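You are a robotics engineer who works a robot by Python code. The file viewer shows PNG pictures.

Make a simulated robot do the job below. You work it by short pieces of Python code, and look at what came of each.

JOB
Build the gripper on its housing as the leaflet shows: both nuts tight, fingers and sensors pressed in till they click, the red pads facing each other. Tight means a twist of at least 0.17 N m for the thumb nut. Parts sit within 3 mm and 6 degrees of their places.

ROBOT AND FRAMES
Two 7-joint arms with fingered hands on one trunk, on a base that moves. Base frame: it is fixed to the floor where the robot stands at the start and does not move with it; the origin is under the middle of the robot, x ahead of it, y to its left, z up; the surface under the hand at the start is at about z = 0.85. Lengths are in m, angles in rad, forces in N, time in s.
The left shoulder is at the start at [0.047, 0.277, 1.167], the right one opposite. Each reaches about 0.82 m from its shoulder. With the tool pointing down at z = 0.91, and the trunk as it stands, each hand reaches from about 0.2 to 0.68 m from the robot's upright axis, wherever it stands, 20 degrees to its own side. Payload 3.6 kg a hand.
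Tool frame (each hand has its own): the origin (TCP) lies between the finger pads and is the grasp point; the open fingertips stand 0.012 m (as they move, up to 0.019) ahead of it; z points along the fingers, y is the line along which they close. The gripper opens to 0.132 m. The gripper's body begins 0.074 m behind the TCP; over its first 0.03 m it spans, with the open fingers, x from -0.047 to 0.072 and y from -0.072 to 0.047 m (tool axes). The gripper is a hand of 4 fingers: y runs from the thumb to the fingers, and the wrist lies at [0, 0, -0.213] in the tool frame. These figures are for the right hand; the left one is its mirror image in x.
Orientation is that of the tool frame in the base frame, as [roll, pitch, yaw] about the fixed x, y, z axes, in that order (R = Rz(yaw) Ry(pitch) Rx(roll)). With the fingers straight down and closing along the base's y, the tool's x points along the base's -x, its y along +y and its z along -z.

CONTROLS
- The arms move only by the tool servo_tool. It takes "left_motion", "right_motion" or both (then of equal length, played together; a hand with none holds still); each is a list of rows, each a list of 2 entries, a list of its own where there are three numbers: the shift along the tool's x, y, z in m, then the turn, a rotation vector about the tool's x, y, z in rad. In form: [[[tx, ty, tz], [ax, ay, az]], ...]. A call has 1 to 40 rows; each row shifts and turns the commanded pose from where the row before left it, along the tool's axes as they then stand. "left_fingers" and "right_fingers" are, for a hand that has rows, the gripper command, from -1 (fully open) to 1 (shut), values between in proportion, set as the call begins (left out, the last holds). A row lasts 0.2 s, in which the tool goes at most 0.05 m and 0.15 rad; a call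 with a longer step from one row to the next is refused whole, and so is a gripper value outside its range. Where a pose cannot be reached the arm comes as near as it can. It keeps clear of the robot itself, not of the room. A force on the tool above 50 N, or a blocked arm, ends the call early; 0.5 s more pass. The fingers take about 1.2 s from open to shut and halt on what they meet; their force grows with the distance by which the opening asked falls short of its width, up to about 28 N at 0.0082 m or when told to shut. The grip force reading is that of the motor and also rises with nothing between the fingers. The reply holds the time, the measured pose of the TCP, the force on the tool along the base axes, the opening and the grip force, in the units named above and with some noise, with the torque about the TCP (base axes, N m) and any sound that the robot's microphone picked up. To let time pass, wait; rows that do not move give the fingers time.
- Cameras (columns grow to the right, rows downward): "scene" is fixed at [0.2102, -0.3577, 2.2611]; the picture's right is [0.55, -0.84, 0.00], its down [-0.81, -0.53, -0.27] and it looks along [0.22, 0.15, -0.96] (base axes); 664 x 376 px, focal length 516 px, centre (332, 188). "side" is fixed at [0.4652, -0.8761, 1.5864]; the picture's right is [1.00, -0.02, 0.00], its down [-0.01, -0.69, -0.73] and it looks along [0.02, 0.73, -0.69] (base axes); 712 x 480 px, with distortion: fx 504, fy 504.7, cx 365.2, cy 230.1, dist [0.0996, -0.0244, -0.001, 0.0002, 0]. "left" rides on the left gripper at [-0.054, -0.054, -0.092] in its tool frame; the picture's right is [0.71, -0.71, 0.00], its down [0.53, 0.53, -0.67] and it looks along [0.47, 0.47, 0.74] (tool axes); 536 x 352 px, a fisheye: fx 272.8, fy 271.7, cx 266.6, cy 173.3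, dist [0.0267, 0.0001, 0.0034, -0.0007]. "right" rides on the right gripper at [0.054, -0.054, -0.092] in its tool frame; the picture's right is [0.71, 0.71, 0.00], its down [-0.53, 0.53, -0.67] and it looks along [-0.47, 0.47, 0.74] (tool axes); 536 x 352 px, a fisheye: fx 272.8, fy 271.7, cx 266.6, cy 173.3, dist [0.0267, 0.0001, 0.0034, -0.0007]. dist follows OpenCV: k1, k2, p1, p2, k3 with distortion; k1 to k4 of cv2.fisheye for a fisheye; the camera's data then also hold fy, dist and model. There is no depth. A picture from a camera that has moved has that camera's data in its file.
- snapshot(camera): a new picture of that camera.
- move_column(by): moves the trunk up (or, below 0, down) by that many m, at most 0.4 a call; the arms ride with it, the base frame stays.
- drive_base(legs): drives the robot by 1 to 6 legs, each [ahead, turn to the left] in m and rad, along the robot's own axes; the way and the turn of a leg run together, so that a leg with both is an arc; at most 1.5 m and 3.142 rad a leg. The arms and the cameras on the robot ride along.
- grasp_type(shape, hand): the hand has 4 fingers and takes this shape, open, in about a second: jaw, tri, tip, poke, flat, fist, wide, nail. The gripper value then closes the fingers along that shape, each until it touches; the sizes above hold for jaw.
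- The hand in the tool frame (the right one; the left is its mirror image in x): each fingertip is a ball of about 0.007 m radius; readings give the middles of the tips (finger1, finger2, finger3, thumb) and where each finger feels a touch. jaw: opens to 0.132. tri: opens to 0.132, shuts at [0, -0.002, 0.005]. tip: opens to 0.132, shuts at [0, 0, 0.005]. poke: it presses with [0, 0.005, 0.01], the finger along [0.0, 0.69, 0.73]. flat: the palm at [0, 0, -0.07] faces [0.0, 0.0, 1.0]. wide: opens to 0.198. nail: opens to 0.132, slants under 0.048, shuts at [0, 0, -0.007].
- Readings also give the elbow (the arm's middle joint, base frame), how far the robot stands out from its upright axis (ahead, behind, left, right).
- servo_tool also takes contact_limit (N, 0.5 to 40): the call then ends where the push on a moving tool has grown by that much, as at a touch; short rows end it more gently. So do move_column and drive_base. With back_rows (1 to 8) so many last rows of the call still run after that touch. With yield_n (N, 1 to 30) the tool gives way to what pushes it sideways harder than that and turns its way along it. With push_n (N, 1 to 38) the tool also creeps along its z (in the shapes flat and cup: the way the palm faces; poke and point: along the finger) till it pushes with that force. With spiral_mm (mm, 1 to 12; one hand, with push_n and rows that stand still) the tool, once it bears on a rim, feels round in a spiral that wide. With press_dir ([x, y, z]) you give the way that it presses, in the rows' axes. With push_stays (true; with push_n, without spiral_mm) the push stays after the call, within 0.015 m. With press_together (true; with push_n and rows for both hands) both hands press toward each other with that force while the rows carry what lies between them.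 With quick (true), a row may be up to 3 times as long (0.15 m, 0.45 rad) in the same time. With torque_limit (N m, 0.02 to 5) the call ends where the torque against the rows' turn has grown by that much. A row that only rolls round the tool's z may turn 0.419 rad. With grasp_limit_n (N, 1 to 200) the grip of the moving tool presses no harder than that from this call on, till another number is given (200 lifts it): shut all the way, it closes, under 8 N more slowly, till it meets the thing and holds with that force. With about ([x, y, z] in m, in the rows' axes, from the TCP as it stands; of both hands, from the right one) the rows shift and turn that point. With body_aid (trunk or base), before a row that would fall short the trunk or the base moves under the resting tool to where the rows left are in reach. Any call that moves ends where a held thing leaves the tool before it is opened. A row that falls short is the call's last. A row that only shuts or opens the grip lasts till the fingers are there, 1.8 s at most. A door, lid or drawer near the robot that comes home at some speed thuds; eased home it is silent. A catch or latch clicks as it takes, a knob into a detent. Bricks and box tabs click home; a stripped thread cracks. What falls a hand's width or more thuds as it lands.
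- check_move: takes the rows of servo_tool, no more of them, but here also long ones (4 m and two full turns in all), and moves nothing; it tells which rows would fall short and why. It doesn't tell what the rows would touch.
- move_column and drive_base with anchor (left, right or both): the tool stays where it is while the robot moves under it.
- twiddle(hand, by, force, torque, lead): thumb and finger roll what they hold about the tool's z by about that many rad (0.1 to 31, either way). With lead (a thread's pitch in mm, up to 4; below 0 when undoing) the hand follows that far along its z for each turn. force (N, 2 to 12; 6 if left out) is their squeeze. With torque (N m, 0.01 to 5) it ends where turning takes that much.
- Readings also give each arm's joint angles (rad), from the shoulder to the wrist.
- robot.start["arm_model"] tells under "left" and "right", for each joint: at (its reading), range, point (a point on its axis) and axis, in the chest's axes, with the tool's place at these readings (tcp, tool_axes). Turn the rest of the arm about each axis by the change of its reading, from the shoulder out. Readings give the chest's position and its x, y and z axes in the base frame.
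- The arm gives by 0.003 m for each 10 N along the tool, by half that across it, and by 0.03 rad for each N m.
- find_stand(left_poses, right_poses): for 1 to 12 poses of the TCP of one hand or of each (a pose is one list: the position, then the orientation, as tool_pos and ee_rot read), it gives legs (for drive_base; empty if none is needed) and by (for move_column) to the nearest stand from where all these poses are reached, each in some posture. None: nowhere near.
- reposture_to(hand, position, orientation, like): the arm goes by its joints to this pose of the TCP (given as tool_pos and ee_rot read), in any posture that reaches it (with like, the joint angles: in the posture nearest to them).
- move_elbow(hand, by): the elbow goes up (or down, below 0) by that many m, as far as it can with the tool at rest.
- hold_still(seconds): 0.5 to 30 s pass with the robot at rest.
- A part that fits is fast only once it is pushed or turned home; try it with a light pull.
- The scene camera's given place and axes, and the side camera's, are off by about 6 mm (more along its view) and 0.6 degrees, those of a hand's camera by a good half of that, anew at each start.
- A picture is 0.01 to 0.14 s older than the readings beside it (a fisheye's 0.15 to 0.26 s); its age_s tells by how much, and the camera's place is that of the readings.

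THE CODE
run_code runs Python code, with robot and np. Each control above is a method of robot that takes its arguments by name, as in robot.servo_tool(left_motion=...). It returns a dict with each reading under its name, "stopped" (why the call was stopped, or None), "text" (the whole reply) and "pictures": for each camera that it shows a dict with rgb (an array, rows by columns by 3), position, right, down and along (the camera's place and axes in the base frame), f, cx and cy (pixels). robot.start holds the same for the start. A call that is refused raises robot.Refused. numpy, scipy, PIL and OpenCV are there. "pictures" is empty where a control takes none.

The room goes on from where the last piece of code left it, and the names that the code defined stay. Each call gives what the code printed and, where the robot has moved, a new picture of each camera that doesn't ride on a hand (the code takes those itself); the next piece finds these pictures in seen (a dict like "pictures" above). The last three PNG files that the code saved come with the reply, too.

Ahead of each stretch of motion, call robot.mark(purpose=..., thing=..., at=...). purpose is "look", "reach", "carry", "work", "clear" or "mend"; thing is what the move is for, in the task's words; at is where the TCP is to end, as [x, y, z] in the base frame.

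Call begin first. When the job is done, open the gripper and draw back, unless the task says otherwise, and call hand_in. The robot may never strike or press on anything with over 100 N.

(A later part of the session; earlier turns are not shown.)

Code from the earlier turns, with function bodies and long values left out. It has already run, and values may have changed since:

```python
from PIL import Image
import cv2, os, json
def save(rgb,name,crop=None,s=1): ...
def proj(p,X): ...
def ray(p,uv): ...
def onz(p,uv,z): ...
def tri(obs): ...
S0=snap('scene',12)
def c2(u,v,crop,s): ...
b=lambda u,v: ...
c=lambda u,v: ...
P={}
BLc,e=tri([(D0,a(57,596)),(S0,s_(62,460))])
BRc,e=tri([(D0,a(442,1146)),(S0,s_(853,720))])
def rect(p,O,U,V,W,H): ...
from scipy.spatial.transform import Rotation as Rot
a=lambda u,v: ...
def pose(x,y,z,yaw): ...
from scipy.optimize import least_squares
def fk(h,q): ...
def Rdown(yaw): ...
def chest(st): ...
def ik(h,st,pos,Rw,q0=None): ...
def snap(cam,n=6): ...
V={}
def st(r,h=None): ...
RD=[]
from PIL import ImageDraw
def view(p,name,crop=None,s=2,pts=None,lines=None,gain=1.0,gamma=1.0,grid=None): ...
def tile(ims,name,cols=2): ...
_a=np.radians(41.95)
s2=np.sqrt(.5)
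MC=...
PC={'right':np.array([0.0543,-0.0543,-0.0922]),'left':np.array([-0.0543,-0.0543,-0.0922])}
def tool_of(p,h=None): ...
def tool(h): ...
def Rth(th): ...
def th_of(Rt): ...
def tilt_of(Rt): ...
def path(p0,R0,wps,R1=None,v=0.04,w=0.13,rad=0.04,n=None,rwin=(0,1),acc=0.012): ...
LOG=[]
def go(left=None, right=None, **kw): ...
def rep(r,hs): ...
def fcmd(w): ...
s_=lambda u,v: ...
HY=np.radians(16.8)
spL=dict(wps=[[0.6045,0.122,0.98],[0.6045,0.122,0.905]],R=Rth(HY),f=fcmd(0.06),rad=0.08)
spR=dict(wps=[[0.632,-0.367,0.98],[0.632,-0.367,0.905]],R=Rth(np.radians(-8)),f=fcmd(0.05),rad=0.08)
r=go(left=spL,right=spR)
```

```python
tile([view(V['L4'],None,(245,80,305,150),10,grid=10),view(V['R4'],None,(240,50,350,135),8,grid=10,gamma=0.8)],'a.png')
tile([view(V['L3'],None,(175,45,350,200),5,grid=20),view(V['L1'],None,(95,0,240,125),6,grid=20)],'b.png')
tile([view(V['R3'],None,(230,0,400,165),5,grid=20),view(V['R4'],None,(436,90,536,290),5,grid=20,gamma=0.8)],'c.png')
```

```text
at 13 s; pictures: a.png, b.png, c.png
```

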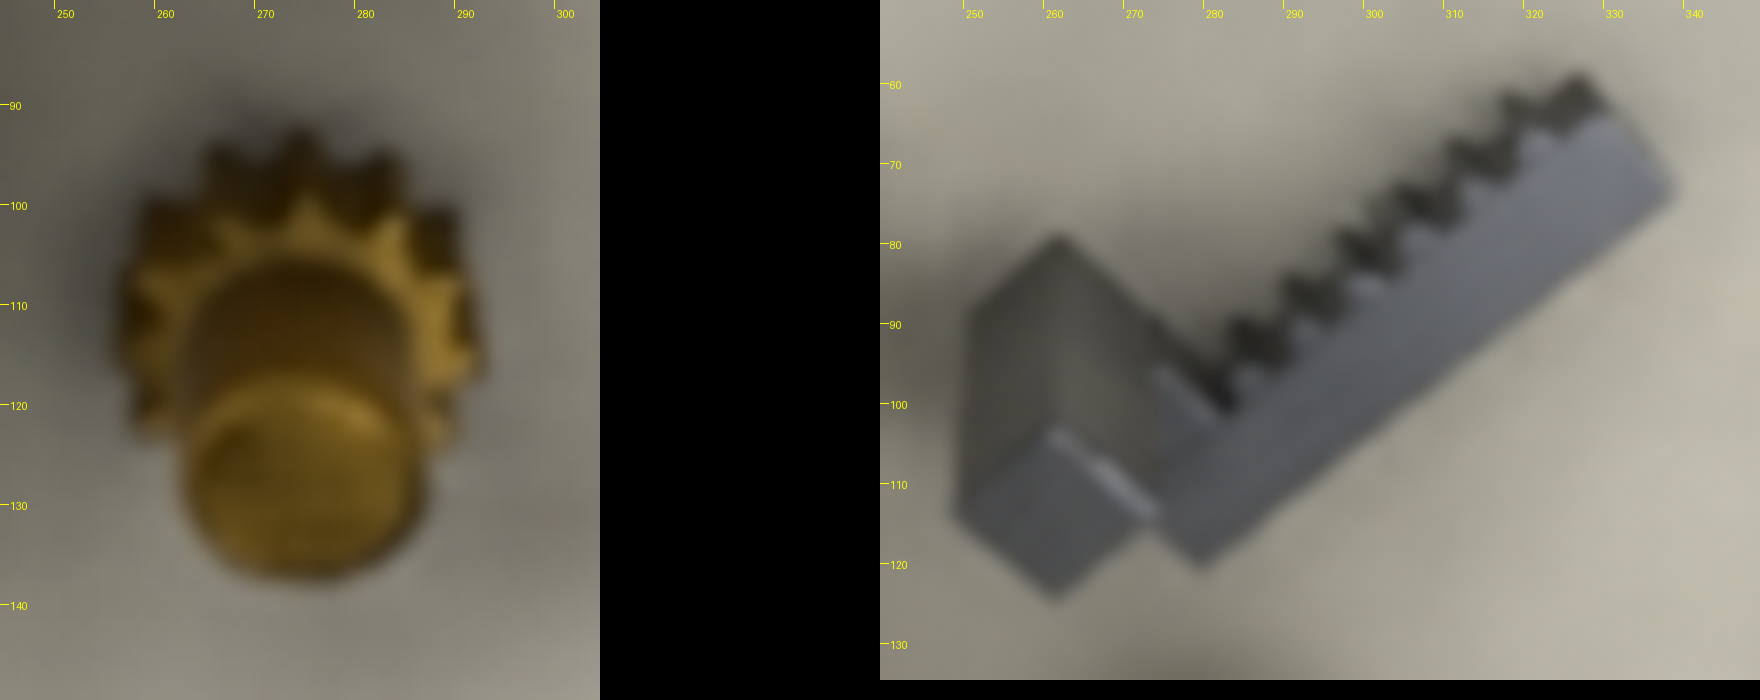

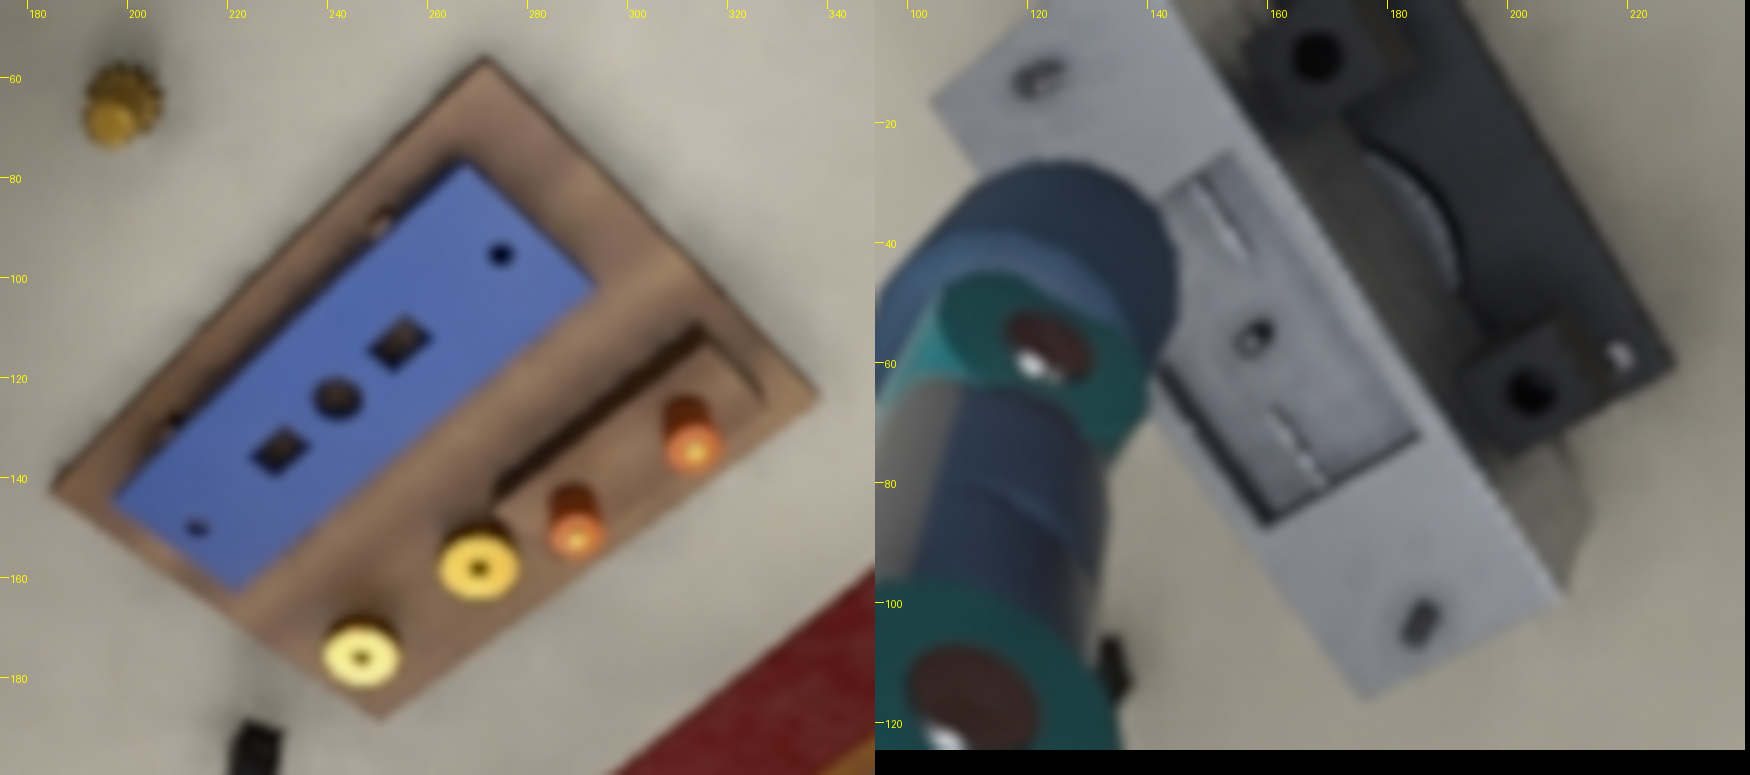

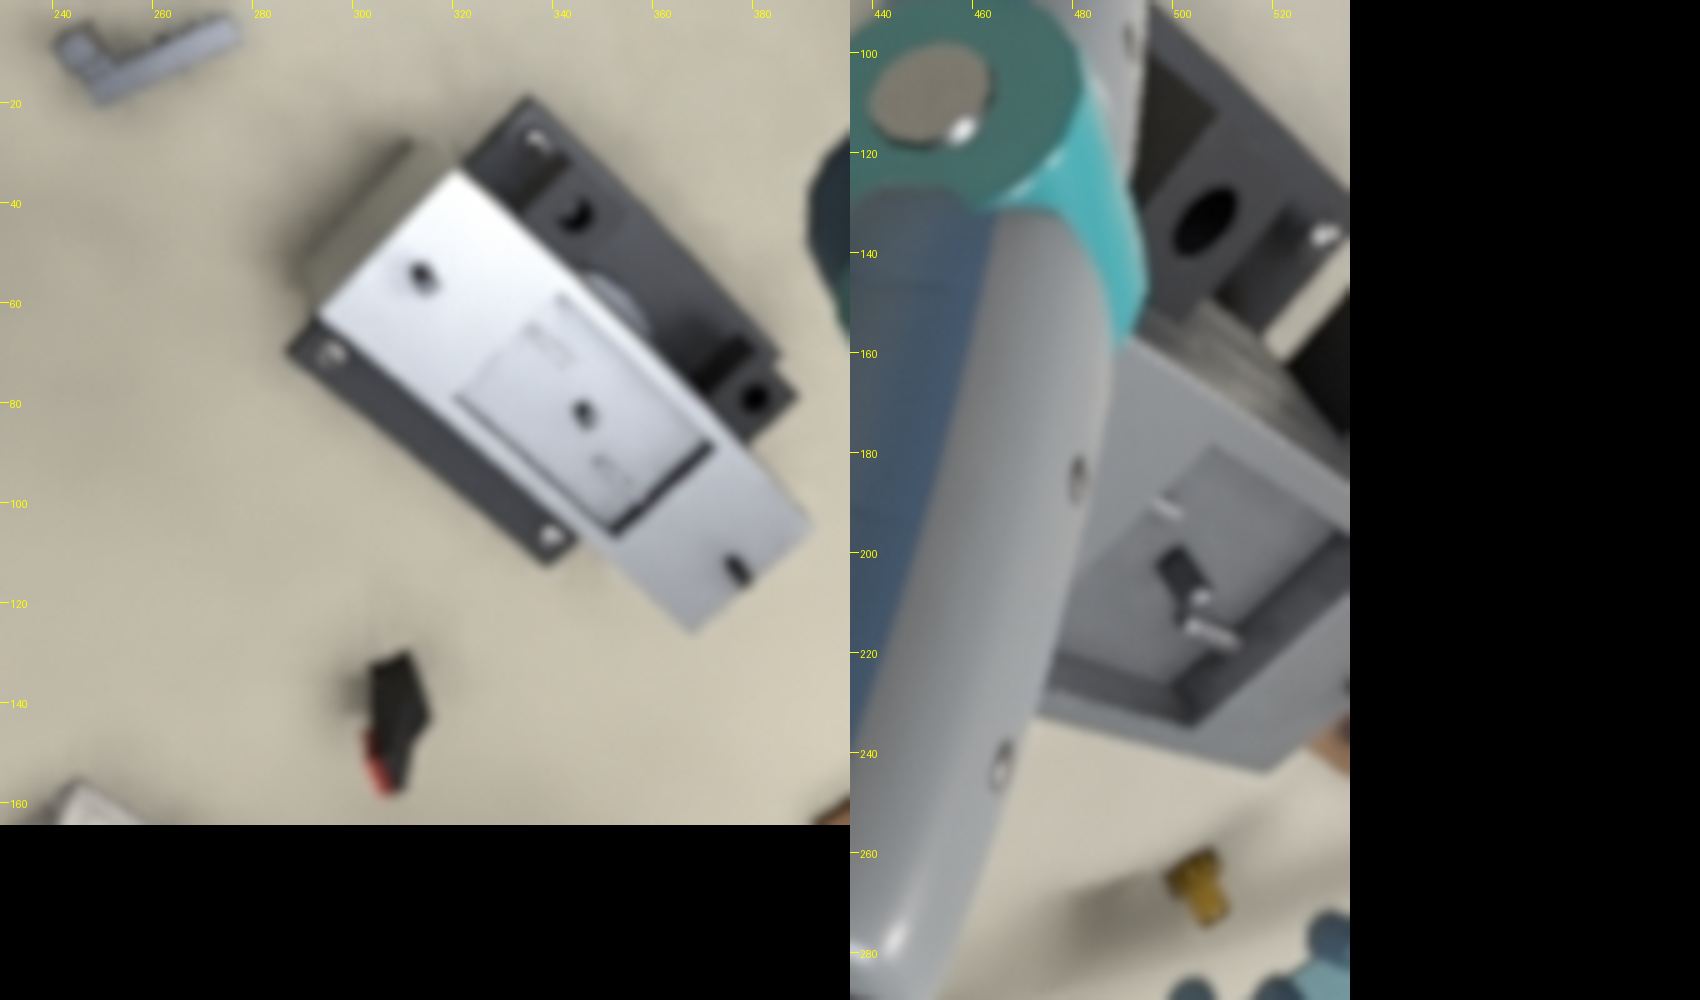

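```python
PAR={};PRI={}
def addp(k,v,s): PAR[k]=float(v); PRI[k]=(float(v),float(s))
for cam,sp,sr in (('left',.003,.006),('right',.003,.006),('scene',.006,.01),('side',.006,.01)):
    for i in range(3): addp(f'{cam}_t{i}',0,sp); addp(f'{cam}_r{i}',0,sr)
def cal(p,q=None):
    q=q or PAR; c=p['cam']; Mw=np.array([p['right'],p['down'],p['along']]); o=dict(p)
    o['position']=p['position']+Mw.T@np.array([q[f'{c}_t{i}'] for i in range(3)])
    o['right'],o['down'],o['along']=cv2.Rodrigues(np.array([q[f'{c}_r{i}'] for i in range(3)]))[0]@Mw
    return o
def fr(q,n,a,l,z):
    c,s=np.cos(q[n+'psi']),np.sin(q[n+'psi']); a=np.asarray(a,float); l=np.asarray(l,float)
    return np.stack(np.broadcast_arrays(q[n+'x']+c*a-s*l,q[n+'y']+s*a+c*l,z),-1)
for k,v,s in [('Hx',.5686,.02),('Hy',-.2104,.02),('Hpsi',HY,.1),('Hz',.907,.02),('HW',.051,.01),('HL',.155,.01),('pW',.038,.01),('pL',.066,.01),('sa',-.038,.01),('sl',.04,.01),('sz',.889,.02),('bW',.12,.03),('bL',.115,.03),('bz',.85,.02),('ds',.066,.01),('studz',.919,.02),('pinz',.904,.02),('pz',.897,.02),
  ('Tx',.465,.02),('Ty',.121,.02),('Tpsi',.18,.1),('TW',.148,.02),('TL',.2,.02),('Tz',.849,.02),
  ('Cx',.5007,.02),('Cy',.128,.02),('Cpsi',.18,.1),('CW',.05,.02),('CL',.155,.02),('Cz',.865,.02),('wl',.0265,.01),
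  ('Ax',.632,.02),('Ay',-.367,.02),('Apsi',-.135,.1),('ps',.009,.005),('postz',.868,.02),('barz',.85,.02),('barn',.018,.01),('barl',.04,.01),('tabz',.843,.02)]: addp(k,v,s)
LM={}
def free(k,X):
    for i,c in enumerate('xyz'): addp(k+'_'+c,X[i],.05)
    LM[k]=lambda q,k=k:np.array([q[k+'_x'],q[k+'_y'],q[k+'_z']])
for i,(sa,sl) in enumerate([(-1,1),(1,1),(1,-1),(-1,-1)]):   # 1 near-left 2 far-left 3 far-right 4 near-right
    LM[f'h{i+1}']=lambda q,sa=sa,sl=sl:fr(q,'H',sa*q['HW']/2,sl*q['HL']/2,q['Hz'])
    LM[f'p{i+1}']=lambda q,sa=sa,sl=sl:fr(q,'H',sa*q['pW']/2,sl*q['pL']/2,q['Hz'])
    LM[f'pf{i+1}']=lambda q,sa=sa,sl=sl:fr(q,'H',sa*q['pW']/2,sl*q['pL']/2,q['pz'])
    LM[f'b{i+1}']=lambda q,sa=sa,sl=sl:fr(q,'H',sa*q['bW']/2,sl*q['bL']/2,q['bz'])
    LM[f't{i+1}']=lambda q,sa=sa,sl=sl:fr(q,'T',sa*q['TW']/2,sl*q['TL']/2,q['Tz'])
    LM[f'c{i+1}']=lambda q,sa=sa,sl=sl:fr(q,'C',sa*q['CW']/2,sl*q['CL']/2,q['Cz'])
    LM[f'Ap{i+1}']=lambda q,sa=sa,sl=sl:fr(q,'A',sa*q['ps']/2,sl*q['ps']/2,q['postz'])
LM['Ab4']=lambda q:fr(q,'A',-q['ps']/2,-q['ps']/2,q['tabz'])
LM['Ab3']=lambda q:fr(q,'A',q['ps']/2,-q['ps']/2,q['tabz'])
LM['Acorner']=lambda q:fr(q,'A',q['ps']/2,q['barn'],q['barz']); LM['Aend']=lambda q:fr(q,'A',-q['barl'],q['barn'],q['barz'])
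LM['Apost']=lambda q:fr(q,'A',0,0,q['postz'])
for n,sg in (('L',1),('R',-1)):
    LM['sock'+n]=lambda q,sg=sg:fr(q,'H',q['sa'],sg*q['sl'],q['sz']); LM['stud'+n]=lambda q,sg=sg:fr(q,'H',0,sg*q['ds'],q['studz'])
    LM['cov'+n]=lambda q,sg=sg:fr(q,'C',0,sg*q['ds'],q['Cz']); LM['win'+n]=lambda q,sg=sg:fr(q,'C',0,sg*q['wl'],q['Cz'])
LM['covc']=lambda q:fr(q,'C',0,0,q['Cz']); LM['pin']=lambda q:fr(q,'H',0,0,q['pinz'])
for k in ('nut1','nut2','pinion','sens1','sens2'): free(k,P[k])
free('tabNL',[.248,.3136,.843]); free('leafBR',BRc); free('leafBL',BLc)
OBS=[]
def ob(v,crop,s,sig,off=0,**pts):
    for k,(u,w) in pts.items(): OBS.append((v,k,np.array(c2(u-off,w,crop,s)),sig))
ob('L0',(0,0),2,.6,nut1=(563,66),t1=(580,124),t2=(386,6),tabNL=(583,318),c1=(490,29))
ob('R0',(260,90),7,.4,t4=(487,92),t3=(121,487),t1=(973,474),covR=(311,491),covc=(490,597),covL=(649,692),winR=(421,556),winL=(555,635),nut2=(721,447),nut1=(843,539),c4=(338,400),c3=(218,526),c2=(618,768),c1=(735,654),pinion=(205,765))
ob('R0',(60,20),6,.4,h1=(890,500),h2=(823,661),sockL=(784,369),b1=(914,278),p1=(712,452),p2=(670,580),Apost=(68,249),Acorner=(147,272))
ob('L1',(0,0),2,.6,t4=(609,310),t3=(448,353),t1=(652,447),covR=(502,383),covc=(526,427))
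ob('L1',(95,0),6,.35,off=875,h3=(928,101),h2=(1366,701),h1=(1562,600),sockL=(1531,391),sockR=(1317,56),b1=(1678,365),p1=(1422,436),p2=(1266,529),p4=(1230,150))
ob('L3',(175,45),5,.35,t3=(485,58),t4=(822,398),t1=(381,722),t2=(49,490),covR=(501,254),covc=(338,398),covL=(197,528),winR=(400,344),winL=(280,452),nut2=(479,568),nut1=(361,658),c3=(465,163),c4=(598,288),c1=(237,594),c2=(109,501),pinion=(110,124))
ob('L3',(0,0),2,.6,h1=(845,46),tabNL=(491,477))
ob('R3',(230,0),5,.35,h4=(456,168),h3=(317,313),h2=(692,636),h1=(815,524),sockR=(575,215),sockL=(755,398),b4=(529,94),b3=(284,351),b2=(547,568),p1=(717,447),p2=(615,540),p3=(452,399),Acorner=(101,107),Apost=(72,42),leafBR=(79,777))
ob('R4',(436,90),5,.35,off=850,sockR=(1205,221),h2=(1267,774),p2=(1193,729),p4=(1213,444),pf2=(1175,688),pinion=(1212,916))
ob('R4',(240,50),8,.3,off=880,Ap3=(951,515),Ap2=(1056,604),Ap1=(1160,517),Ap4=(1056,425),Ab4=(1060,233),Ab3=(968,316),Acorner=(1201,573),Aend=(1679,194))
ob('R4',(0,0),2,.7,b3=(751,362))
ob('L4',(245,80),10,.3,pinion=(305,480))
ob('L4',(0,0),2,.6,covL=(533,516),c2=(477,498),winL=(609,484),leafBL=(104,217))
ob('L2',(0,0),2,.7,leafBR=(374,388),b3=(513,278),b4=(639,230),t3=(627,474))
ob('D0',(300,110),6,.4,studL=(595,672),studR=(757,960),pin=(668,842),sockL=(508,817),sockR=(596,993),covL=(387,222),covR=(454,413),covc=(419,315),nut1=(206,240),nut2=(225,314),sens1=(241,332),sens2=(261,402),pinion=(679,315),t4=(188,538),t3=(571,487),t1=(116,240),t2=(458,200),h1=(508,695),h2=(653,662),h3=(843,1001),h4=(685,1040),b1=(438,876),b3=(888,1060))
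ob('S0',(165,100),5,.4,studL=(855,393),studR=(1092,461),pin=(972,432),sockL=(881,483),sockR=(1024,523),covL=(303,193),covR=(513,276),covc=(407,234),nut1=(238,305),nut2=(325,341),sens1=(384,357),sens2=(457,388),t4=(489,477),t3=(595,252),t1=(172,347),t2=(288,125),h1=(824,438),h2=(851,352),h3=(1125,428),h4=(1101,514))
ob('D0',(430,20),5,.5,leafBL=(57,596),leafBR=(442,1146)); ob('S0',(240,0),6,.5,leafBL=(62,460),leafBR=(853,720))
EOBS=[]   # (view, fn(q)->Nx3, uv Nx2, normals Nx2, sigma)
def solve(keys=None,verbose=True,thr=2.5):
    keys=keys or list(PAR); x0=np.array([PAR[k] for k in keys]); mu=np.array([PRI[k][0] for k in keys]); sg=np.array([PRI[k][1] for k in keys])
    vs=sorted({o[0] for o in OBS}|{e[0] for e in EOBS}); by={v:[o for o in OBS if o[0]==v] for v in vs}; be={v:[e for e in EOBS if e[0]==v] for v in vs}
    def res(x):
        q=dict(PAR); q.update(zip(keys,x)); out=[]; X={k:LM[k](q) for k in {o[1] for o in OBS}}
        for v in vs:
            p=cal(V[v],q)
            if by[v]: out.append(((proj(p,[X[o[1]] for o in by[v]])-np.array([o[2] for o in by[v]]))/np.array([o[3] for o in by[v]])[:,None]).ravel())
        for v in vs:
            if be[v]: p=cal(V[v],q)
            for e in be[v]: out.append(((proj(p,e[1](q,p))-e[2])*e[3]).sum(1)/e[4])
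        return np.r_[np.concatenate(out),(x-mu)/sg]
    r=least_squares(res,x0,loss='soft_l1',f_scale=1.5,x_scale=sg,max_nfev=30); PAR.update(zip(keys,r.x))
    SD.update(zip(keys,np.sqrt(np.diag(np.linalg.inv(r.jac.T@r.jac)))))
    if verbose:
        i=0
        for v in vs:
            for o in by[v]:
                e=r.fun[i:i+2]; i+=2
                if np.abs(e).max()>thr: print('  outlier',v,o[1],np.round(e*o[3],1))
        print('rms',np.sqrt(np.mean(r.fun**2)))
SD={}
def show(pref=None):
    print('; '.join('%s %.1f±%.1f'%(k,PAR[k]*1000,SD.get(k,0)*1000) for k in PAR if pref is None or k.startswith(pref)))
solve(); show()
```

```text
outlier D0 leafBL [-0.4 -1.6]
  outlier L0 t1 [-1.6  0.5]
  outlier L0 t2 [-2.   0.1]
  outlier L0 c1 [-1.3  1.7]
  outlier L3 pinion [0.1 1.1]
  outlier L3 h1 [0.2 2.1]
  outlier L4 covL [-0.3 -2.4]
  outlier L4 c2 [-2.1 -1.2]
  outlier L4 winL [-0.8 -2.3]
  outlier R0 c4 [-0.   1.2]
  outlier R0 c3 [-0.7  1.3]
  outlier R0 c2 [-0.9 -1.8]
  outlier R0 pinion [0.1 1.5]
  outlier R0 Acorner [-0.5  1.2]
  outlier R3 h3 [ 1.1 -0.3]
  outlier R3 p3 [ 0.9 -0.2]
  outlier R3 Apost [0.6 1.6]
  outlier R4 p4 [-1.2 -0. ]
rms 1.1217177222459747
left_t0 0.4±0.7; left_r0 0.8±1.8; left_t1 -0.2±1.5; left_r1 -2.4±1.6; left_t2 0.9±1.6; left_r2 0.4±1.6; right_t0 -0.5±0.9; right_r0 5.8±1.0; right_t1 1.6±1.5; right_r1 -0.5±1.4; right_t2 3.6±1.6; right_r2 0.8±1.2; scene_t0 0.2±5.0; scene_r0 5.1±3.7; scene_t1 1.4±5.2; scene_r1 -0.0±3.5; scene_t2 -0.6±3.1; scene_r2 1.5±1.9; side_t0 -1.1±2.6; side_r0 -1.8±2.6; side_t1 -0.8±3.0; side_r1 0.0±2.5; side_t2 0.4±2.9; side_r2 -1.4±2.8; Hx 562.6±0.4; Hy -216.5±0.5; Hpsi 292.7±1.8; Hz 915.2±2.1; HW 51.0±0.4; HL 154.8±0.4; pW 40.8±0.4; pL 66.9±0.4; sa -38.2±0.2; sl 39.8±0.2; sz 898.3±2.1; bW 109.2±0.5; bL 119.8±0.6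; bz 854.1±2.2; ds 66.1±0.3; studz 926.9±2.2; pinz 912.8±2.3; pz 907.7±2.1; Tx 460.6±0.4; Ty 114.6±0.5; Tpsi 180.7±2.2; TW 149.1±0.5; TL 199.5±0.5; Tz 854.8±2.2; Cx 495.7±0.4; Cy 120.3±0.4; Cpsi 183.8±3.1; CW 52.0±0.6; CL 156.3±0.7; Cz 872.1±2.2; wl 26.1±0.4; Ax 625.9±0.9; Ay -372.1±0.6; Apsi -148.8±5.5; ps 9.2±0.1; postz 880.1±2.3; barz 858.9±2.4; barn 19.5±0.3; barl 40.3±0.4; tabz 850.1±2.4; nut1_x 408.9±0.6; nut1_y 176.9±0.8; nut1_z 870.7±2.3; nut2_x 418.3±0.6; nut2_y 123.2±0.7; nut2_z 869.9±2.4; pinion_x 599.4±0.5; pinion_y 116.8±0.6; pinion_z 874.1±2.2; sens1_x 425.4±0.8; sens1_y 82.6±1.7; sens1_z 892.1±2.8; sens2_x 433.3±0.8; sens2_y 38.5±1.6; sens2_z 891.7±2.8; tabNL_x 240.4±3.5; tabNL_y 311.0±2.8; tabNL_z 851.4±4.9; leafBR_x 789.3±1.7; leafBR_y -156.2±2.0; leafBR_z 849.6±3.7; leafBL_x 684.9±0.9; leafBL_y 250.3±4.9; leafBL_z 853.9±4.8
at 13 s; pictures: none, as the robot has not moved
```

```python
def sph(p,C,r,a0=0,a1=360,n=40):
    d=C-p['position']; D=np.linalg.norm(d); d=d/D; e1=p['right']-d*(d@p['right']); e1/=np.linalg.norm(e1); e2=np.cross(d,e1)
    t=np.radians(np.linspace(a0,a1,n)); rr=r*np.sqrt(1-(r/D)**2)
    return C-d*r*r/D+rr*(np.outer(np.cos(t),e1)+np.outer(np.sin(t),e2))
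def tw(v,x):
    pt,Rt=tool_of(V[v]); return pt+np.asarray(x)@Rt.T
def cross4(d): return [[d,0,.005],[0,d,.005],[-d,0,.005],[0,-d,.005]]
TIPS={'L4':cross4(.0368),'L3':cross4(.073),'R3':cross4(.073),'R4':[[0,.0319,.005],[0,-.0319,.005],[.096,0,-.0095]]}
ims=[]
for v,tips in TIPS.items():
    p=cal(V[v])
    for t in tips:
        C=tw(v,t); uv=proj(p,C)[0]
        ims.append(view(p,None,(uv[0]-35,uv[1]-35,uv[0]+35,uv[1]+35),5,lines=[sph(p,C,.008)],gamma=0.8))
tile(ims,'a.png',4)
```

```text
at 13 s; pictures: a.png
```

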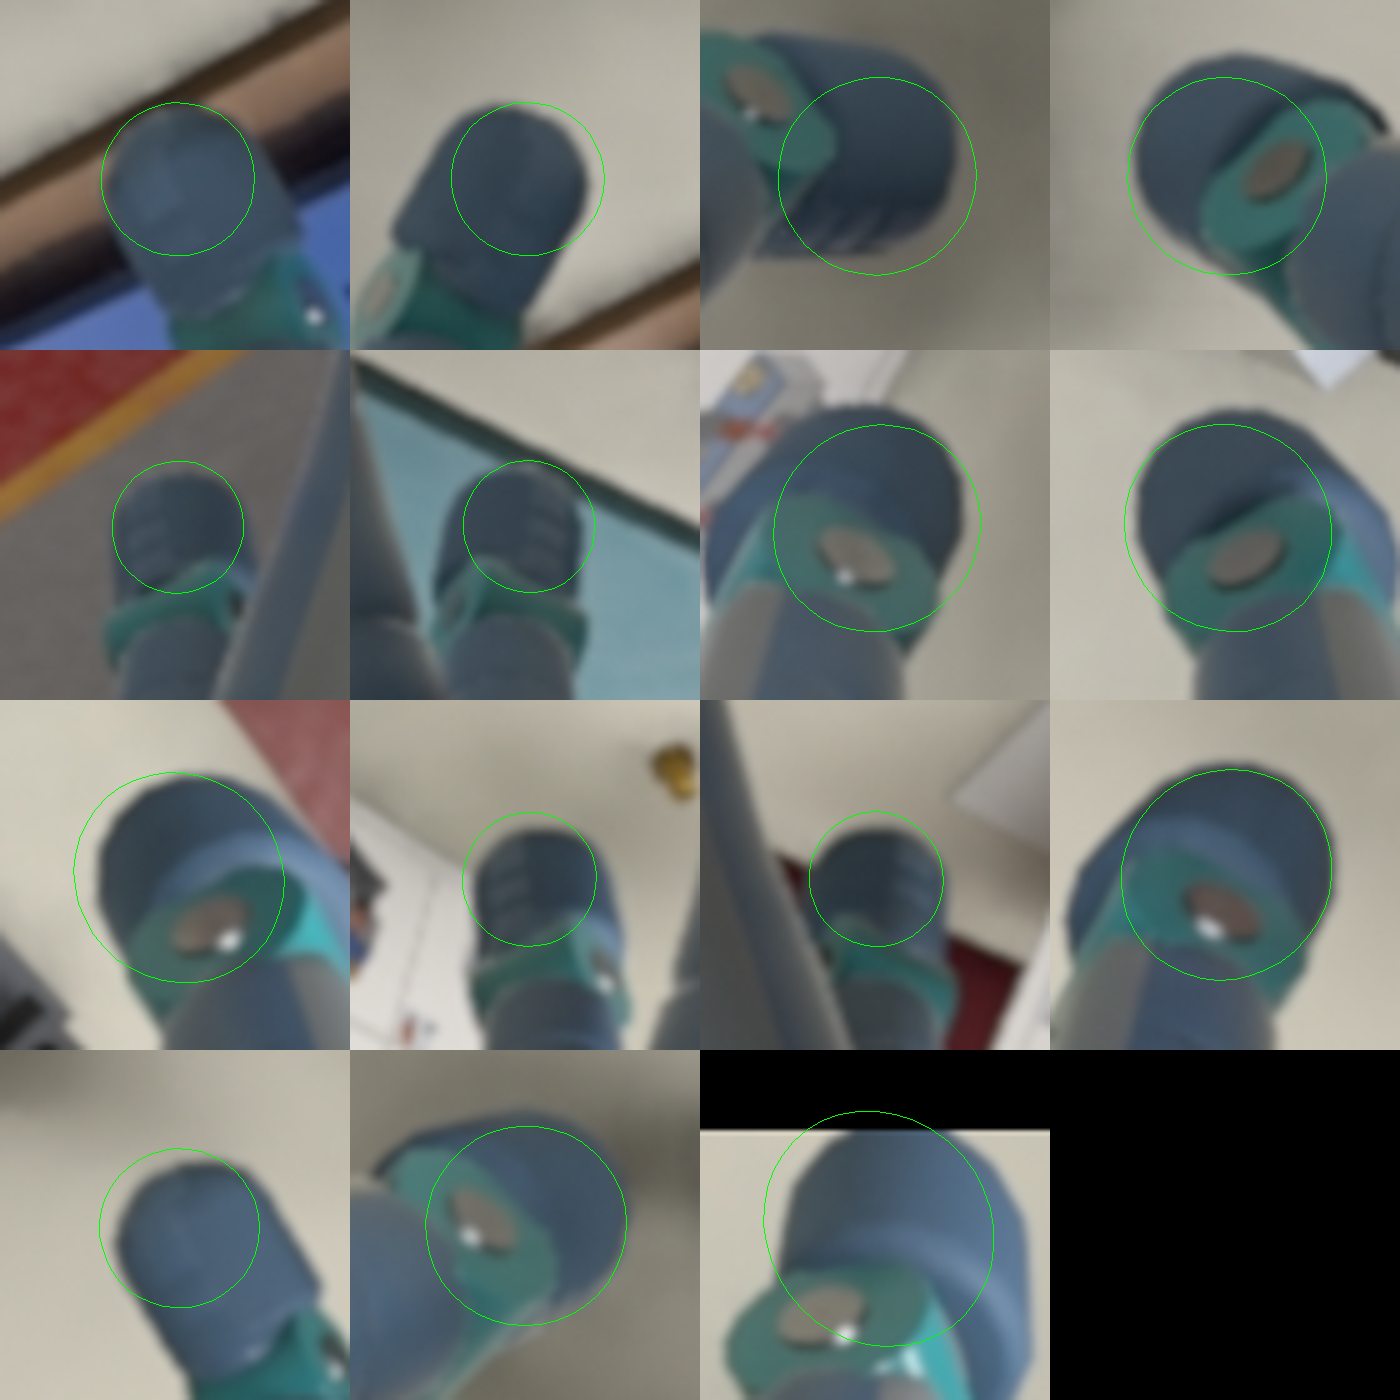

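```python
from scipy.ndimage import map_coordinates, gaussian_filter1d
def edges(v,fn,sig=0.5,rng=2.0,minc=6,tag=None,add=True,ch=None):
    p=cal(V[v]); uv=proj(p,fn(PAR,p)); t=np.gradient(uv,axis=0); t/=np.linalg.norm(t,axis=1)[:,None]+1e-9; n=np.stack([-t[:,1],t[:,0]],1)
    s=np.arange(-rng-1.5,rng+1.51,0.25); im=V[v]['rgb']; H,W=im.shape[:2]; pr=0
    for dt in (-1,0,1):
        Q=uv[:,None]+s[None,:,None]*n[:,None]+dt*t[:,None]
        pr=pr+np.stack([map_coordinates(im[...,c],[Q[...,1],Q[...,0]],order=3,mode='nearest') for c in range(3)],-1)/3
    pr=255*(np.clip(pr,0,255)/255)**GAM
    g=np.linalg.norm(gaussian_filter1d(pr,2,axis=1,order=1,mode='nearest'),axis=2)*4
    keep=[];loc=[]
    for i in range(len(uv)):
        m=np.abs(s)<=rng; j=np.where(m)[0][np.argmax(g[i,m])]
        if g[i,j]<minc or abs(s[j])>=rng-.01 or not(2<uv[i,0]<W-3 and 2<uv[i,1]<H-3): continue
        a,b,c=g[i,j-1:j+2]; keep.append(i); loc.append(uv[i]+n[i]*(s[j]+.25*.5*(a-c)/(a-2*b+c-1e-9)))
    keep=np.array(keep,int)
    if len(keep)==0: return None
    e=(v,lambda q,p,keep=keep:fn(q,p)[keep],np.array(loc),n[keep],sig,tag)
    if add: EOBS.append(e)
    return e
GAM=1.0
def seg(a,b,t0=.1,t1=.9,n=6): return lambda q,p:LM[a](q)+np.linspace(t0,t1,n)[:,None]*(LM[b](q)-LM[a](q))
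addp('tipr',.0075,.001); addp('tipo',0,.0005); addp('tipz',0,.0005)
ARC={'L4':[(170,310),(220,370),(270,420),(130,270)],'L3':[(190,340),(200,350),(250,370),(170,290)],'R3':[(170,290),(190,340),(200,350),(250,370)],'R4':[(170,310),(270,410)]}
def tipfn(v,t,a):
    t=np.array(t,float); o=np.r_[t[:2]/np.linalg.norm(t[:2]),0]; pt,Rt=tool_of(V[v])
    return lambda q,p:sph(p,pt+Rt@(t+o*q['tipo']+[0,0,q['tipz']]),q['tipr'],a[0],a[1],7)
for v in ARC:
    for t,a in zip(TIPS[v],ARC[v]): edges(v,tipfn(v,t,a),sig=1.5,rng=4.5,tag='tip')
ES={'L1':[('h2','h1'),('h2','h3',.05,.35),('h2','h3',.87,.97,3),('h1','h4',.3,.85),('p1','p2'),('b1','b4',.05,.6),('t3','t4'),('c3','c2'),('c3','c4'),('c4','c1')],
 'R3':[('h2','h1'),('h3','h4'),('h2','h3',.03,.2,3),('h2','h3',.3,.95),('h1','h4',.25,.95),('p1','p2'),('b2','b3'),('b4','b1'),('Acorner','Aend')],
 'R0':[('h1','h2'),('h2','h3',.05,.5),('b1','b4',.05,.7),('c1','c4'),('c3','c4'),('c2','c3'),('t1','t4'),('t3','t4')],
 'L3':[('c1','c2'),('c2','c3'),('c3','c4'),('c4','c1'),('t1','t2'),('t1','t4')],
 'L0':[('t1','t2'),('t1','t4',.05,.35)],
 'L4':[('c2','c1'),('c2','c3',.03,.35),('t2','t1',.15,.9)],
 'R4':[('h2','h3',.03,.3),('p2','p1',.1,.7),('p2','p3',.05,.4),('Acorner','Aend'),('Ap2','Ap3',.2,.8,3),('Ap2','Ap1',.2,.8,3),('Ab3','Ab4',.2,.8,3),('Ab3','Ap3',.15,.85,4)],
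 'L2':[('h2','h3',.03,.25,3),('h2','h3',.4,.9),('h1','h4',.3,.8),('h1','h2'),('b3','b2'),('b4','b1',.1,.8)]}
for v in ES:
    for e in ES[v]: edges(v,seg(*e),sig=0.5,rng=2.25,tag=e[:2])
OBS[:]=[(o[0],o[1],o[2],o[3]*1.7) for o in OBS]
solve(); show()
def eres(sel=None):
    for e in EOBS:
        if sel and e[0] not in sel: continue
        p=cal(V[e[0]]); d=((proj(p,e[1](PAR,p))-e[2])*e[3]).sum(1); print(e[0],e[5],np.round(d,1))
eres()
```

```text
outlier L4 c2 [-2.9  0.4]
  outlier R0 c2 [-1.5 -1.8]
  outlier R3 Acorner [-1.7  0.4]
  outlier R3 Apost [-0.9  1.7]
rms 0.8406488600355205
left_t0 0.7±0.2; left_r0 0.7±1.0; left_t1 0.6±0.5; left_r1 -3.8±0.8; left_t2 2.6±0.6; left_r2 5.9±0.8; right_t0 -2.0±0.2; right_r0 9.0±0.8; right_t1 1.1±0.5; right_r1 -7.8±0.8; right_t2 6.3±0.6; right_r2 2.7±0.8; scene_t0 -1.2±5.3; scene_r0 4.7±3.8; scene_t1 0.9±5.4; scene_r1 -0.2±3.7; scene_t2 -0.6±3.4; scene_r2 8.1±2.6; side_t0 -2.0±3.4; side_r0 -2.0±3.1; side_t1 -0.8±3.3; side_r1 -0.7±3.2; side_t2 -1.1±3.6; side_r2 5.2±3.7; Hx 563.6±0.2; Hy -214.1±0.3; Hpsi 295.6±1.6; Hz 913.2±0.7; HW 52.6±0.2; HL 156.4±0.3; pW 41.1±0.4; pL 68.2±0.4; sa -38.3±0.3; sl 40.2±0.3; sz 895.8±0.8; bW 110.5±0.3; bL 120.3±0.9; bz 852.6±0.9; ds 65.9±0.4; studz 925.6±1.5; pinz 911.1±2.0; pz 905.4±1.0; Tx 458.7±0.3; Ty 115.5±0.3; Tpsi 186.6±2.2; TW 150.1±0.6; TL 201.0±0.4; Tz 853.6±0.8; Cx 495.0±0.3; Cy 120.3±0.3; Cpsi 188.7±3.1; CW 52.7±0.4; CL 155.4±0.4; Cz 873.9±0.8; wl 25.9±0.5; Ax 629.4±0.6; Ay -370.4±0.5; Apsi -139.9±6.9; ps 9.6±0.2; postz 874.4±1.4; barz 852.0±1.3; barn 20.7±0.4; barl 41.4±0.5; tabz 843.4±1.7; nut1_x 407.7±0.8; nut1_y 177.4±1.0; nut1_z 871.0±1.6; nut2_x 417.4±0.9; nut2_y 123.2±1.1; nut2_z 870.9±1.7; pinion_x 598.2±0.5; pinion_y 117.0±0.4; pinion_z 874.4±1.1; sens1_x 424.3±1.3; sens1_y 83.4±2.7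; sens1_z 891.7±3.3; sens2_x 432.4±1.3; sens2_y 39.4±2.6; sens2_z 891.3±3.2; tabNL_x 239.8±5.6; tabNL_y 310.1±4.4; tabNL_z 852.4±7.1; leafBR_x 789.3±2.4; leafBR_y -153.1±2.9; leafBR_z 849.4±4.4; leafBL_x 682.5±0.9; leafBL_y 249.2±4.3; leafBL_z 855.6±3.9; tipr 7.4±0.2; tipo -0.0±0.3; tipz -0.0±0.5
L4 tip [0.5 2.5 2.3 2.4 1.1]
L4 tip [ 1.7 -0.2 -2.  -2.1 -2.1 -1.1 -0.5]
L4 tip [ 2.   0.1 -1.4 -1.8]
L4 tip [-0.3 -0.4 -0.1  0.2  1. ]
L3 tip [ 0.2 -1.4 -1.7 -2.  -1.4 -0.   0.9]
L3 tip [ 1.  -0.6  0.   2.7  2.8 -0.3]
L3 tip [ 0.2 -0.4 -0.7 -0.7 -0.5]
L3 tip [0.2 0.2 0.3 0.4 0.8]
R3 tip [ 2.2  2.   0.7 -0.3 -0.9 -1.2 -0.1]
R3 tip [ 0.5 -0.4 -0.7 -1.3 -1.5 -0.5  0.9]
R3 tip [-0.5 -1.2 -1.6 -1.3 -0.1  0.8  2.1]
R3 tip [-1.3 -1.4 -0.7  0.1  1.2  2.3  2.5]
R4 tip [ 0.4 -0.7 -1.3 -1.6 -1.6 -1.   1. ]
R4 tip [ 2.2  1.2  0.6  0.2  0.1 -0.4]
L1 ('h2', 'h1') [-0.1 -0.2 -0.4 -0.6 -0.6]
L1 ('h2', 'h3') [ 0.2 -0.1  0.1 -0.2]
L1 ('h2', 'h3') [-0.2 -0.3]
L1 ('h1', 'h4') [-0.1  0.1 -0.2 -0.4 -0.3 -0.1]
L1 ('p1', 'p2') [0.5 0.6 0.4 0.7 0.4 0.2]
L1 ('b1', 'b4') [-0.2 -0.2 -0.2 -0.3 -0.2 -0.2]
L1 ('t3', 't4') [0.3 0.2 0.3 0.3 0.3 0.4]
L1 ('c3', 'c4') [-0.   0.   0.  -0.1 -0.2 -0.2]
L1 ('c4', 'c1') [0.4 0.1 0.3 0.7 0.4 0.1]
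R3 ('h2', 'h1') [-0.  -0.   0.3 -0.  -0.1 -0.1]
R3 ('h3', 'h4') [0.1 0.1 0.2 0.1 0.2 0.2]
R3 ('h2', 'h3') [-0.1  0.  -0.1]
R3 ('h2', 'h3') [0.3 0.3 0.2 0.2 0.1]
R3 ('h1', 'h4') [ 0.3 -0.3 -0.1  0.4  0.  -0. ]
R3 ('p1', 'p2') [-0.4 -0.4 -0.4 -0.4 -0.3 -0.5]
R3 ('b2', 'b3') [0.  0.  0.1 0.1 0.1 0.1]
R3 ('b4', 'b1') [-0.3 -0.2 -0.1 -0.3 -0.4 -0.4]
R3 ('Acorner', 'Aend') [-1.  -1.1 -1.6  0.5  0.5  0.4]
R0 ('h1', 'h2') [-0.1 -0.6 -0.2 -0.6 -0.4]
R0 ('h2', 'h3') [-0.1 -0.2 -0.2]
R0 ('b1', 'b4') [-0.1 -0.3 -0.2 -0.1 -0.1 -0.2]
R0 ('c1', 'c4') [-0.4 -0.9 -0.2 -0.4 -0.3 -0.7]
R0 ('c3', 'c4') [ 0.1 -0.2  0.1 -0.1 -0.2 -0.1]
R0 ('c2', 'c3') [0.7 0.8 0.6 0.7 0.7 0.2]
R0 ('t1', 't4') [-0.1 -0.1 -0.2 -0.  -0.1 -0.1]
R0 ('t3', 't4') [0.1 0.1 0.1 0.2 0.1 0.3]
L3 ('c1', 'c2') [-0.1 -0.1 -0.1 -0.3 -0.3 -0.1]
L3 ('c2', 'c3') [0.1 0.7 0.3 0.4 0.2 0. ]
L3 ('c3', 'c4') [ 0.2  0.2  0.2  0.  -0.  -0.3]
L3 ('c4', 'c1') [-0.8 -0.7 -0.8 -0.7 -0.7 -0.7]
L3 ('t1', 't2') [1.1 0.9 0.6 0.9 0.5]
L3 ('t1', 't4') [-0.3 -0.2 -0.2 -0.2 -0.2 -0.3]
L0 ('t1', 't2') [ 0.3  0.3  0.1 -0.1  0.  -0.3]
L0 ('t1', 't4') [ 0.1  0.   0.1 -0.1 -0.1 -0.2]
L4 ('c2', 'c1') [-0.1 -0.3 -0.3 -0.3 -0.1]
L4 ('c2', 'c3') [-0.9 -0.9 -0.9]
L4 ('t2', 't1') [0.6 0.4 0.6 2.8]
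R4 ('h2', 'h3') [0.2 0.3 0.3 0.2 0.2 0.1]
R4 ('p2', 'p1') [-0.1 -0.  -0.1  0.1  0.1  0.1]
R4 ('p2', 'p3') [ 0.1 -0.1 -0.1  0.1  0.1  0. ]
R4 ('Acorner', 'Aend') [ 0.   0.1  0.1 -0.  -0.1 -0.2]
R4 ('Ap2', 'Ap3') [-0.  -0.   0.1]
R4 ('Ap2', 'Ap1') [ 0.1  0.2 -0. ]
R4 ('Ab3', 'Ab4') [0.3 0.3 0.2]
R4 ('Ab3', 'Ap3') [-0.2 -0.1 -0.3  0.2]
L2 ('h2', 'h3') [-0. -0. -0.]
L2 ('h2', 'h3') [-3.2 -3.2  0.4  0.4  0.3  0.2]
L2 ('h1', 'h4') [-0.  -0.4 -0.1 -0.1 -0.3 -0.2]
L2 ('h1', 'h2') [0.2 0.2 0.3 0.1 0.3]
L2 ('b3', 'b2') [-0.5 -0.7 -0.5 -0.5 -0.5 -0.6]
L2 ('b4', 'b1') [-0.2 -0.4 -0.4 -0.3 -0.4 -0.6]
at 13 s; pictures: none, as the robot has not moved
```

```python
def circ(c,r,a0=0,a1=360,n=40):
    t=np.radians(np.linspace(a0,a1,n)); return np.array(c)+r*np.stack([np.cos(t),np.sin(t),0*t],1)
def box(q,n,a0,a1,l0,l1,z0,z1):
    A=[a0,a1,a1,a0,a0];Lx=[l0,l0,l1,l1,l0]
    return [fr(q,n,A,Lx,z0),fr(q,n,A,Lx,z1)]+[fr(q,n,[a,a],[l,l],np.array([z0,z1])) for a,l in zip(A[:4],Lx[:4])]
EOBS[:]=[e for e in EOBS if not (e[0]=='R3' and e[5]==('Acorner','Aend')) and not(e[0]=='L2' and e[5]==('h2','h3'))]
EOBS[:]=[e if e[5]!='tip' else (*e[:4],2.5,'tip') for e in EOBS]
addp('tabz',.849,.001)
solve(); show()
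g=LM['pinion'](PAR); tz=PAR['tabz']
ln=[circ(g,.0065),circ([g[0],g[1],tz+.008],.0065),circ([g[0],g[1],tz+.008],.0105),circ([g[0],g[1],tz],.0105)]
def rack(q,n='A',z0=None):
    z0=q['tabz'] if z0 is None else z0; s=q['ps']/2; hb=q['barz']-q['tabz']; hp=q['postz']-q['tabz']
    return box(q,n,-s,s,-s,s,z0,z0+hp)+box(q,n,-q['barl'],s,q['barn']-.0075,q['barn'],z0,z0+hb)
def around(v,X,half,s,**kw):
    p=cal(V[v]); uv=proj(p,X)[0]; return view(p,None,(uv[0]-half,uv[1]-half,uv[0]+half,uv[1]+half),s,**kw)
tile([around('L4',g-[0,0,.012],30,8,lines=ln),around('L3',g,15,16,lines=ln),around('R4',g,15,16,lines=ln),around('D0',g,15,16,lines=ln)],'a.png',4)
X=fr(PAR,'A',-.015,.01,.858)
tile([around('R4',X,60,8,lines=rack(PAR)),around('R3',X,30,16,lines=rack(PAR)),around('L2',X,30,16,lines=rack(PAR)),around('D0',X,30,16,lines=rack(PAR))],'b.png',2)
```

```text
outlier L4 c2 [-2.8  0.4]
  outlier R0 c2 [-1.4 -1.7]
  outlier R0 Apost [-1.9 -0.7]
rms 0.7154651268048391
left_t0 0.3±0.3; left_r0 1.2±1.0; left_t1 0.7±0.6; left_r1 -4.6±0.9; left_t2 2.4±0.7; left_r2 6.0±0.9; right_t0 -1.6±0.3; right_r0 8.3±0.8; right_t1 1.7±0.5; right_r1 -6.9±0.9; right_t2 6.4±0.7; right_r2 3.1±0.8; scene_t0 -1.1±5.3; scene_r0 4.5±3.8; scene_t1 0.8±5.4; scene_r1 -0.1±3.7; scene_t2 -0.6±3.4; scene_r2 8.3±2.6; side_t0 -1.7±3.4; side_r0 -2.1±3.1; side_t1 -1.1±3.3; side_r1 -0.5±3.2; side_t2 -0.9±3.6; side_r2 5.2±3.7; Hx 563.7±0.2; Hy -213.9±0.3; Hpsi 295.3±1.7; Hz 913.5±0.8; HW 52.6±0.2; HL 156.2±0.3; pW 41.1±0.4; pL 68.0±0.4; sa -38.3±0.3; sl 40.1±0.3; sz 896.1±0.9; bW 110.5±0.3; bL 120.2±0.9; bz 852.8±1.0; ds 65.9±0.4; studz 925.8±1.6; pinz 911.4±2.0; pz 905.7±1.0; Tx 458.8±0.4; Ty 115.5±0.3; Tpsi 186.7±2.2; TW 150.0±0.6; TL 201.1±0.4; Tz 854.0±0.9; Cx 495.0±0.3; Cy 120.4±0.3; Cpsi 188.8±3.1; CW 52.7±0.4; CL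 155.5±0.4; Cz 874.2±0.9; wl 25.9±0.5; Ax 628.1±0.5; Ay -371.0±0.4; Apsi -144.1±7.2; ps 9.4±0.2; postz 877.9±1.0; barz 855.4±1.4; barn 20.4±0.5; barl 40.3±0.5; tabz 847.9±1.2; nut1_x 407.8±0.8; nut1_y 177.4±1.0; nut1_z 871.3±1.7; nut2_x 417.4±0.9; nut2_y 123.2±1.1; nut2_z 871.2±1.8; pinion_x 598.2±0.5; pinion_y 117.3±0.4; pinion_z 874.4±1.1; sens1_x 424.4±1.3; sens1_y 83.5±2.7; sens1_z 892.0±3.3; sens2_x 432.5±1.3; sens2_y 39.5±2.6; sens2_z 891.6±3.3; tabNL_x 239.9±5.6; tabNL_y 310.0±4.4; tabNL_z 853.0±7.1; leafBR_x 789.4±2.4; leafBR_y -153.0±2.9; leafBR_z 849.7±4.4; leafBL_x 682.6±0.9; leafBL_y 249.4±4.3; leafBL_z 855.8±3.9; tipr 7.2±0.3; tipo -0.2±0.3; tipz -0.2±0.5
at 13 s; pictures: a.png, b.png
```

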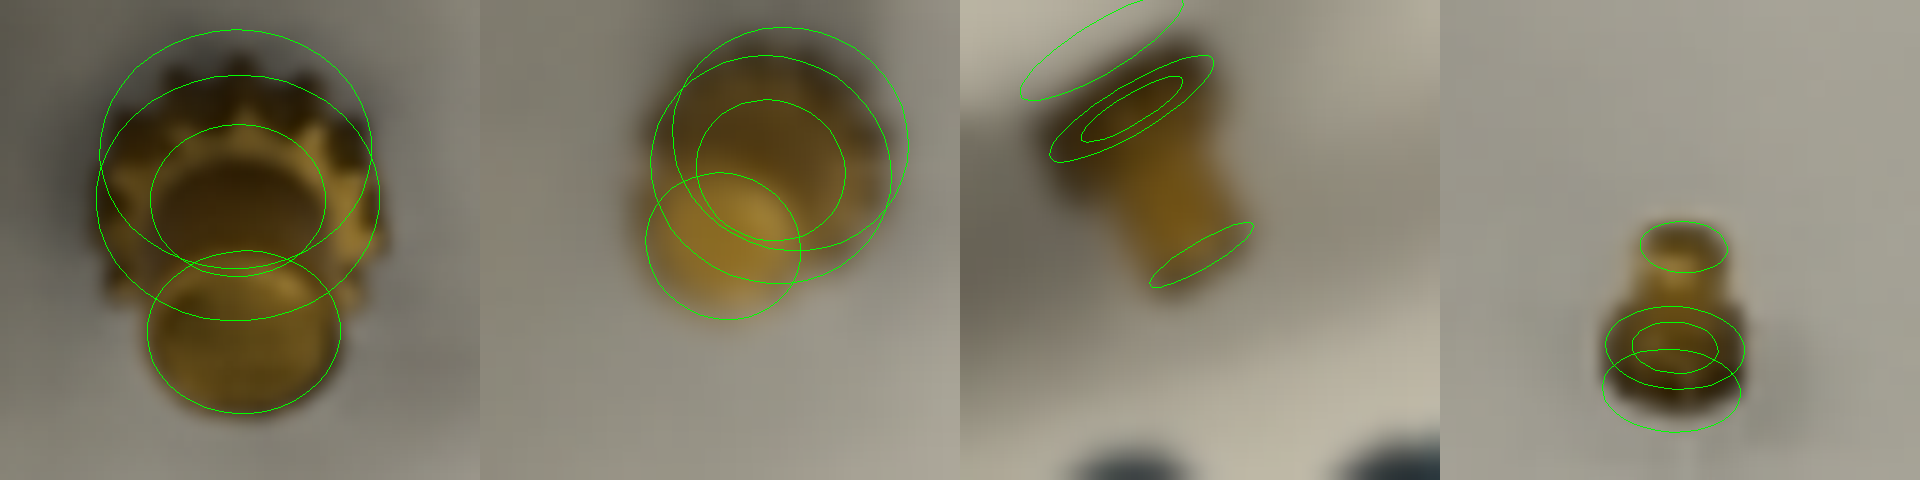

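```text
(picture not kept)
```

```python
robot.mark(purpose='reach',thing='pinion',at=[0.5982,0.1173,0.874])
print(tool('right'))
r=go(left=dict(wps=[[0.5982,0.1173,0.892],[0.5982,0.1173,0.874]],R=Rth(HY),f=fcmd(0.028),v=0.015))
print(tool('right')); print(r['left_fingertips'])
V['L5']=snap('left')
ln=[circ(g,.0066),circ([g[0],g[1],g[2]-.014],.0066),circ([g[0],g[1],g[2]-.014],.0108),circ([g[0],g[1],g[2]-.022],.0108)]
around('L5',g-[0,0,.01],80,6,lines=ln).save('a.png')
```

```text
(array([ 0.6283, -0.3667,  0.9081]), array([[-0.9899,  0.1421,  0.0016],
       [ 0.1421,  0.9898,  0.0042],
       [-0.001 ,  0.0044, -1.    ]]))
t 14.7 stopped: None
   ["left joints allow a turn about the tool's z of: [2.443, -3.491]"]
   left [0.5986 0.1187 0.8725] th 16.89 tilt [-0.0007  0.0006] F [-0.4, 0.1, 0.4] M [0.0, -0.01, -0.02] w 0.028 g 0.1
(array([ 0.6286, -0.3663,  0.9085]), array([[-0.9898,  0.1426,  0.0017],
       [ 0.1426,  0.9898,  0.0042],
       [-0.0011,  0.0044, -1.    ]]))
[[-0.0213, -0.0007, 0.0057], [0.0006, 0.0212, 0.0053], [0.0217, -0.0001, 0.0046], [-0.0004, -0.0206, 0.0042]]
at 15 s; pictures: scene, side, a.png
```

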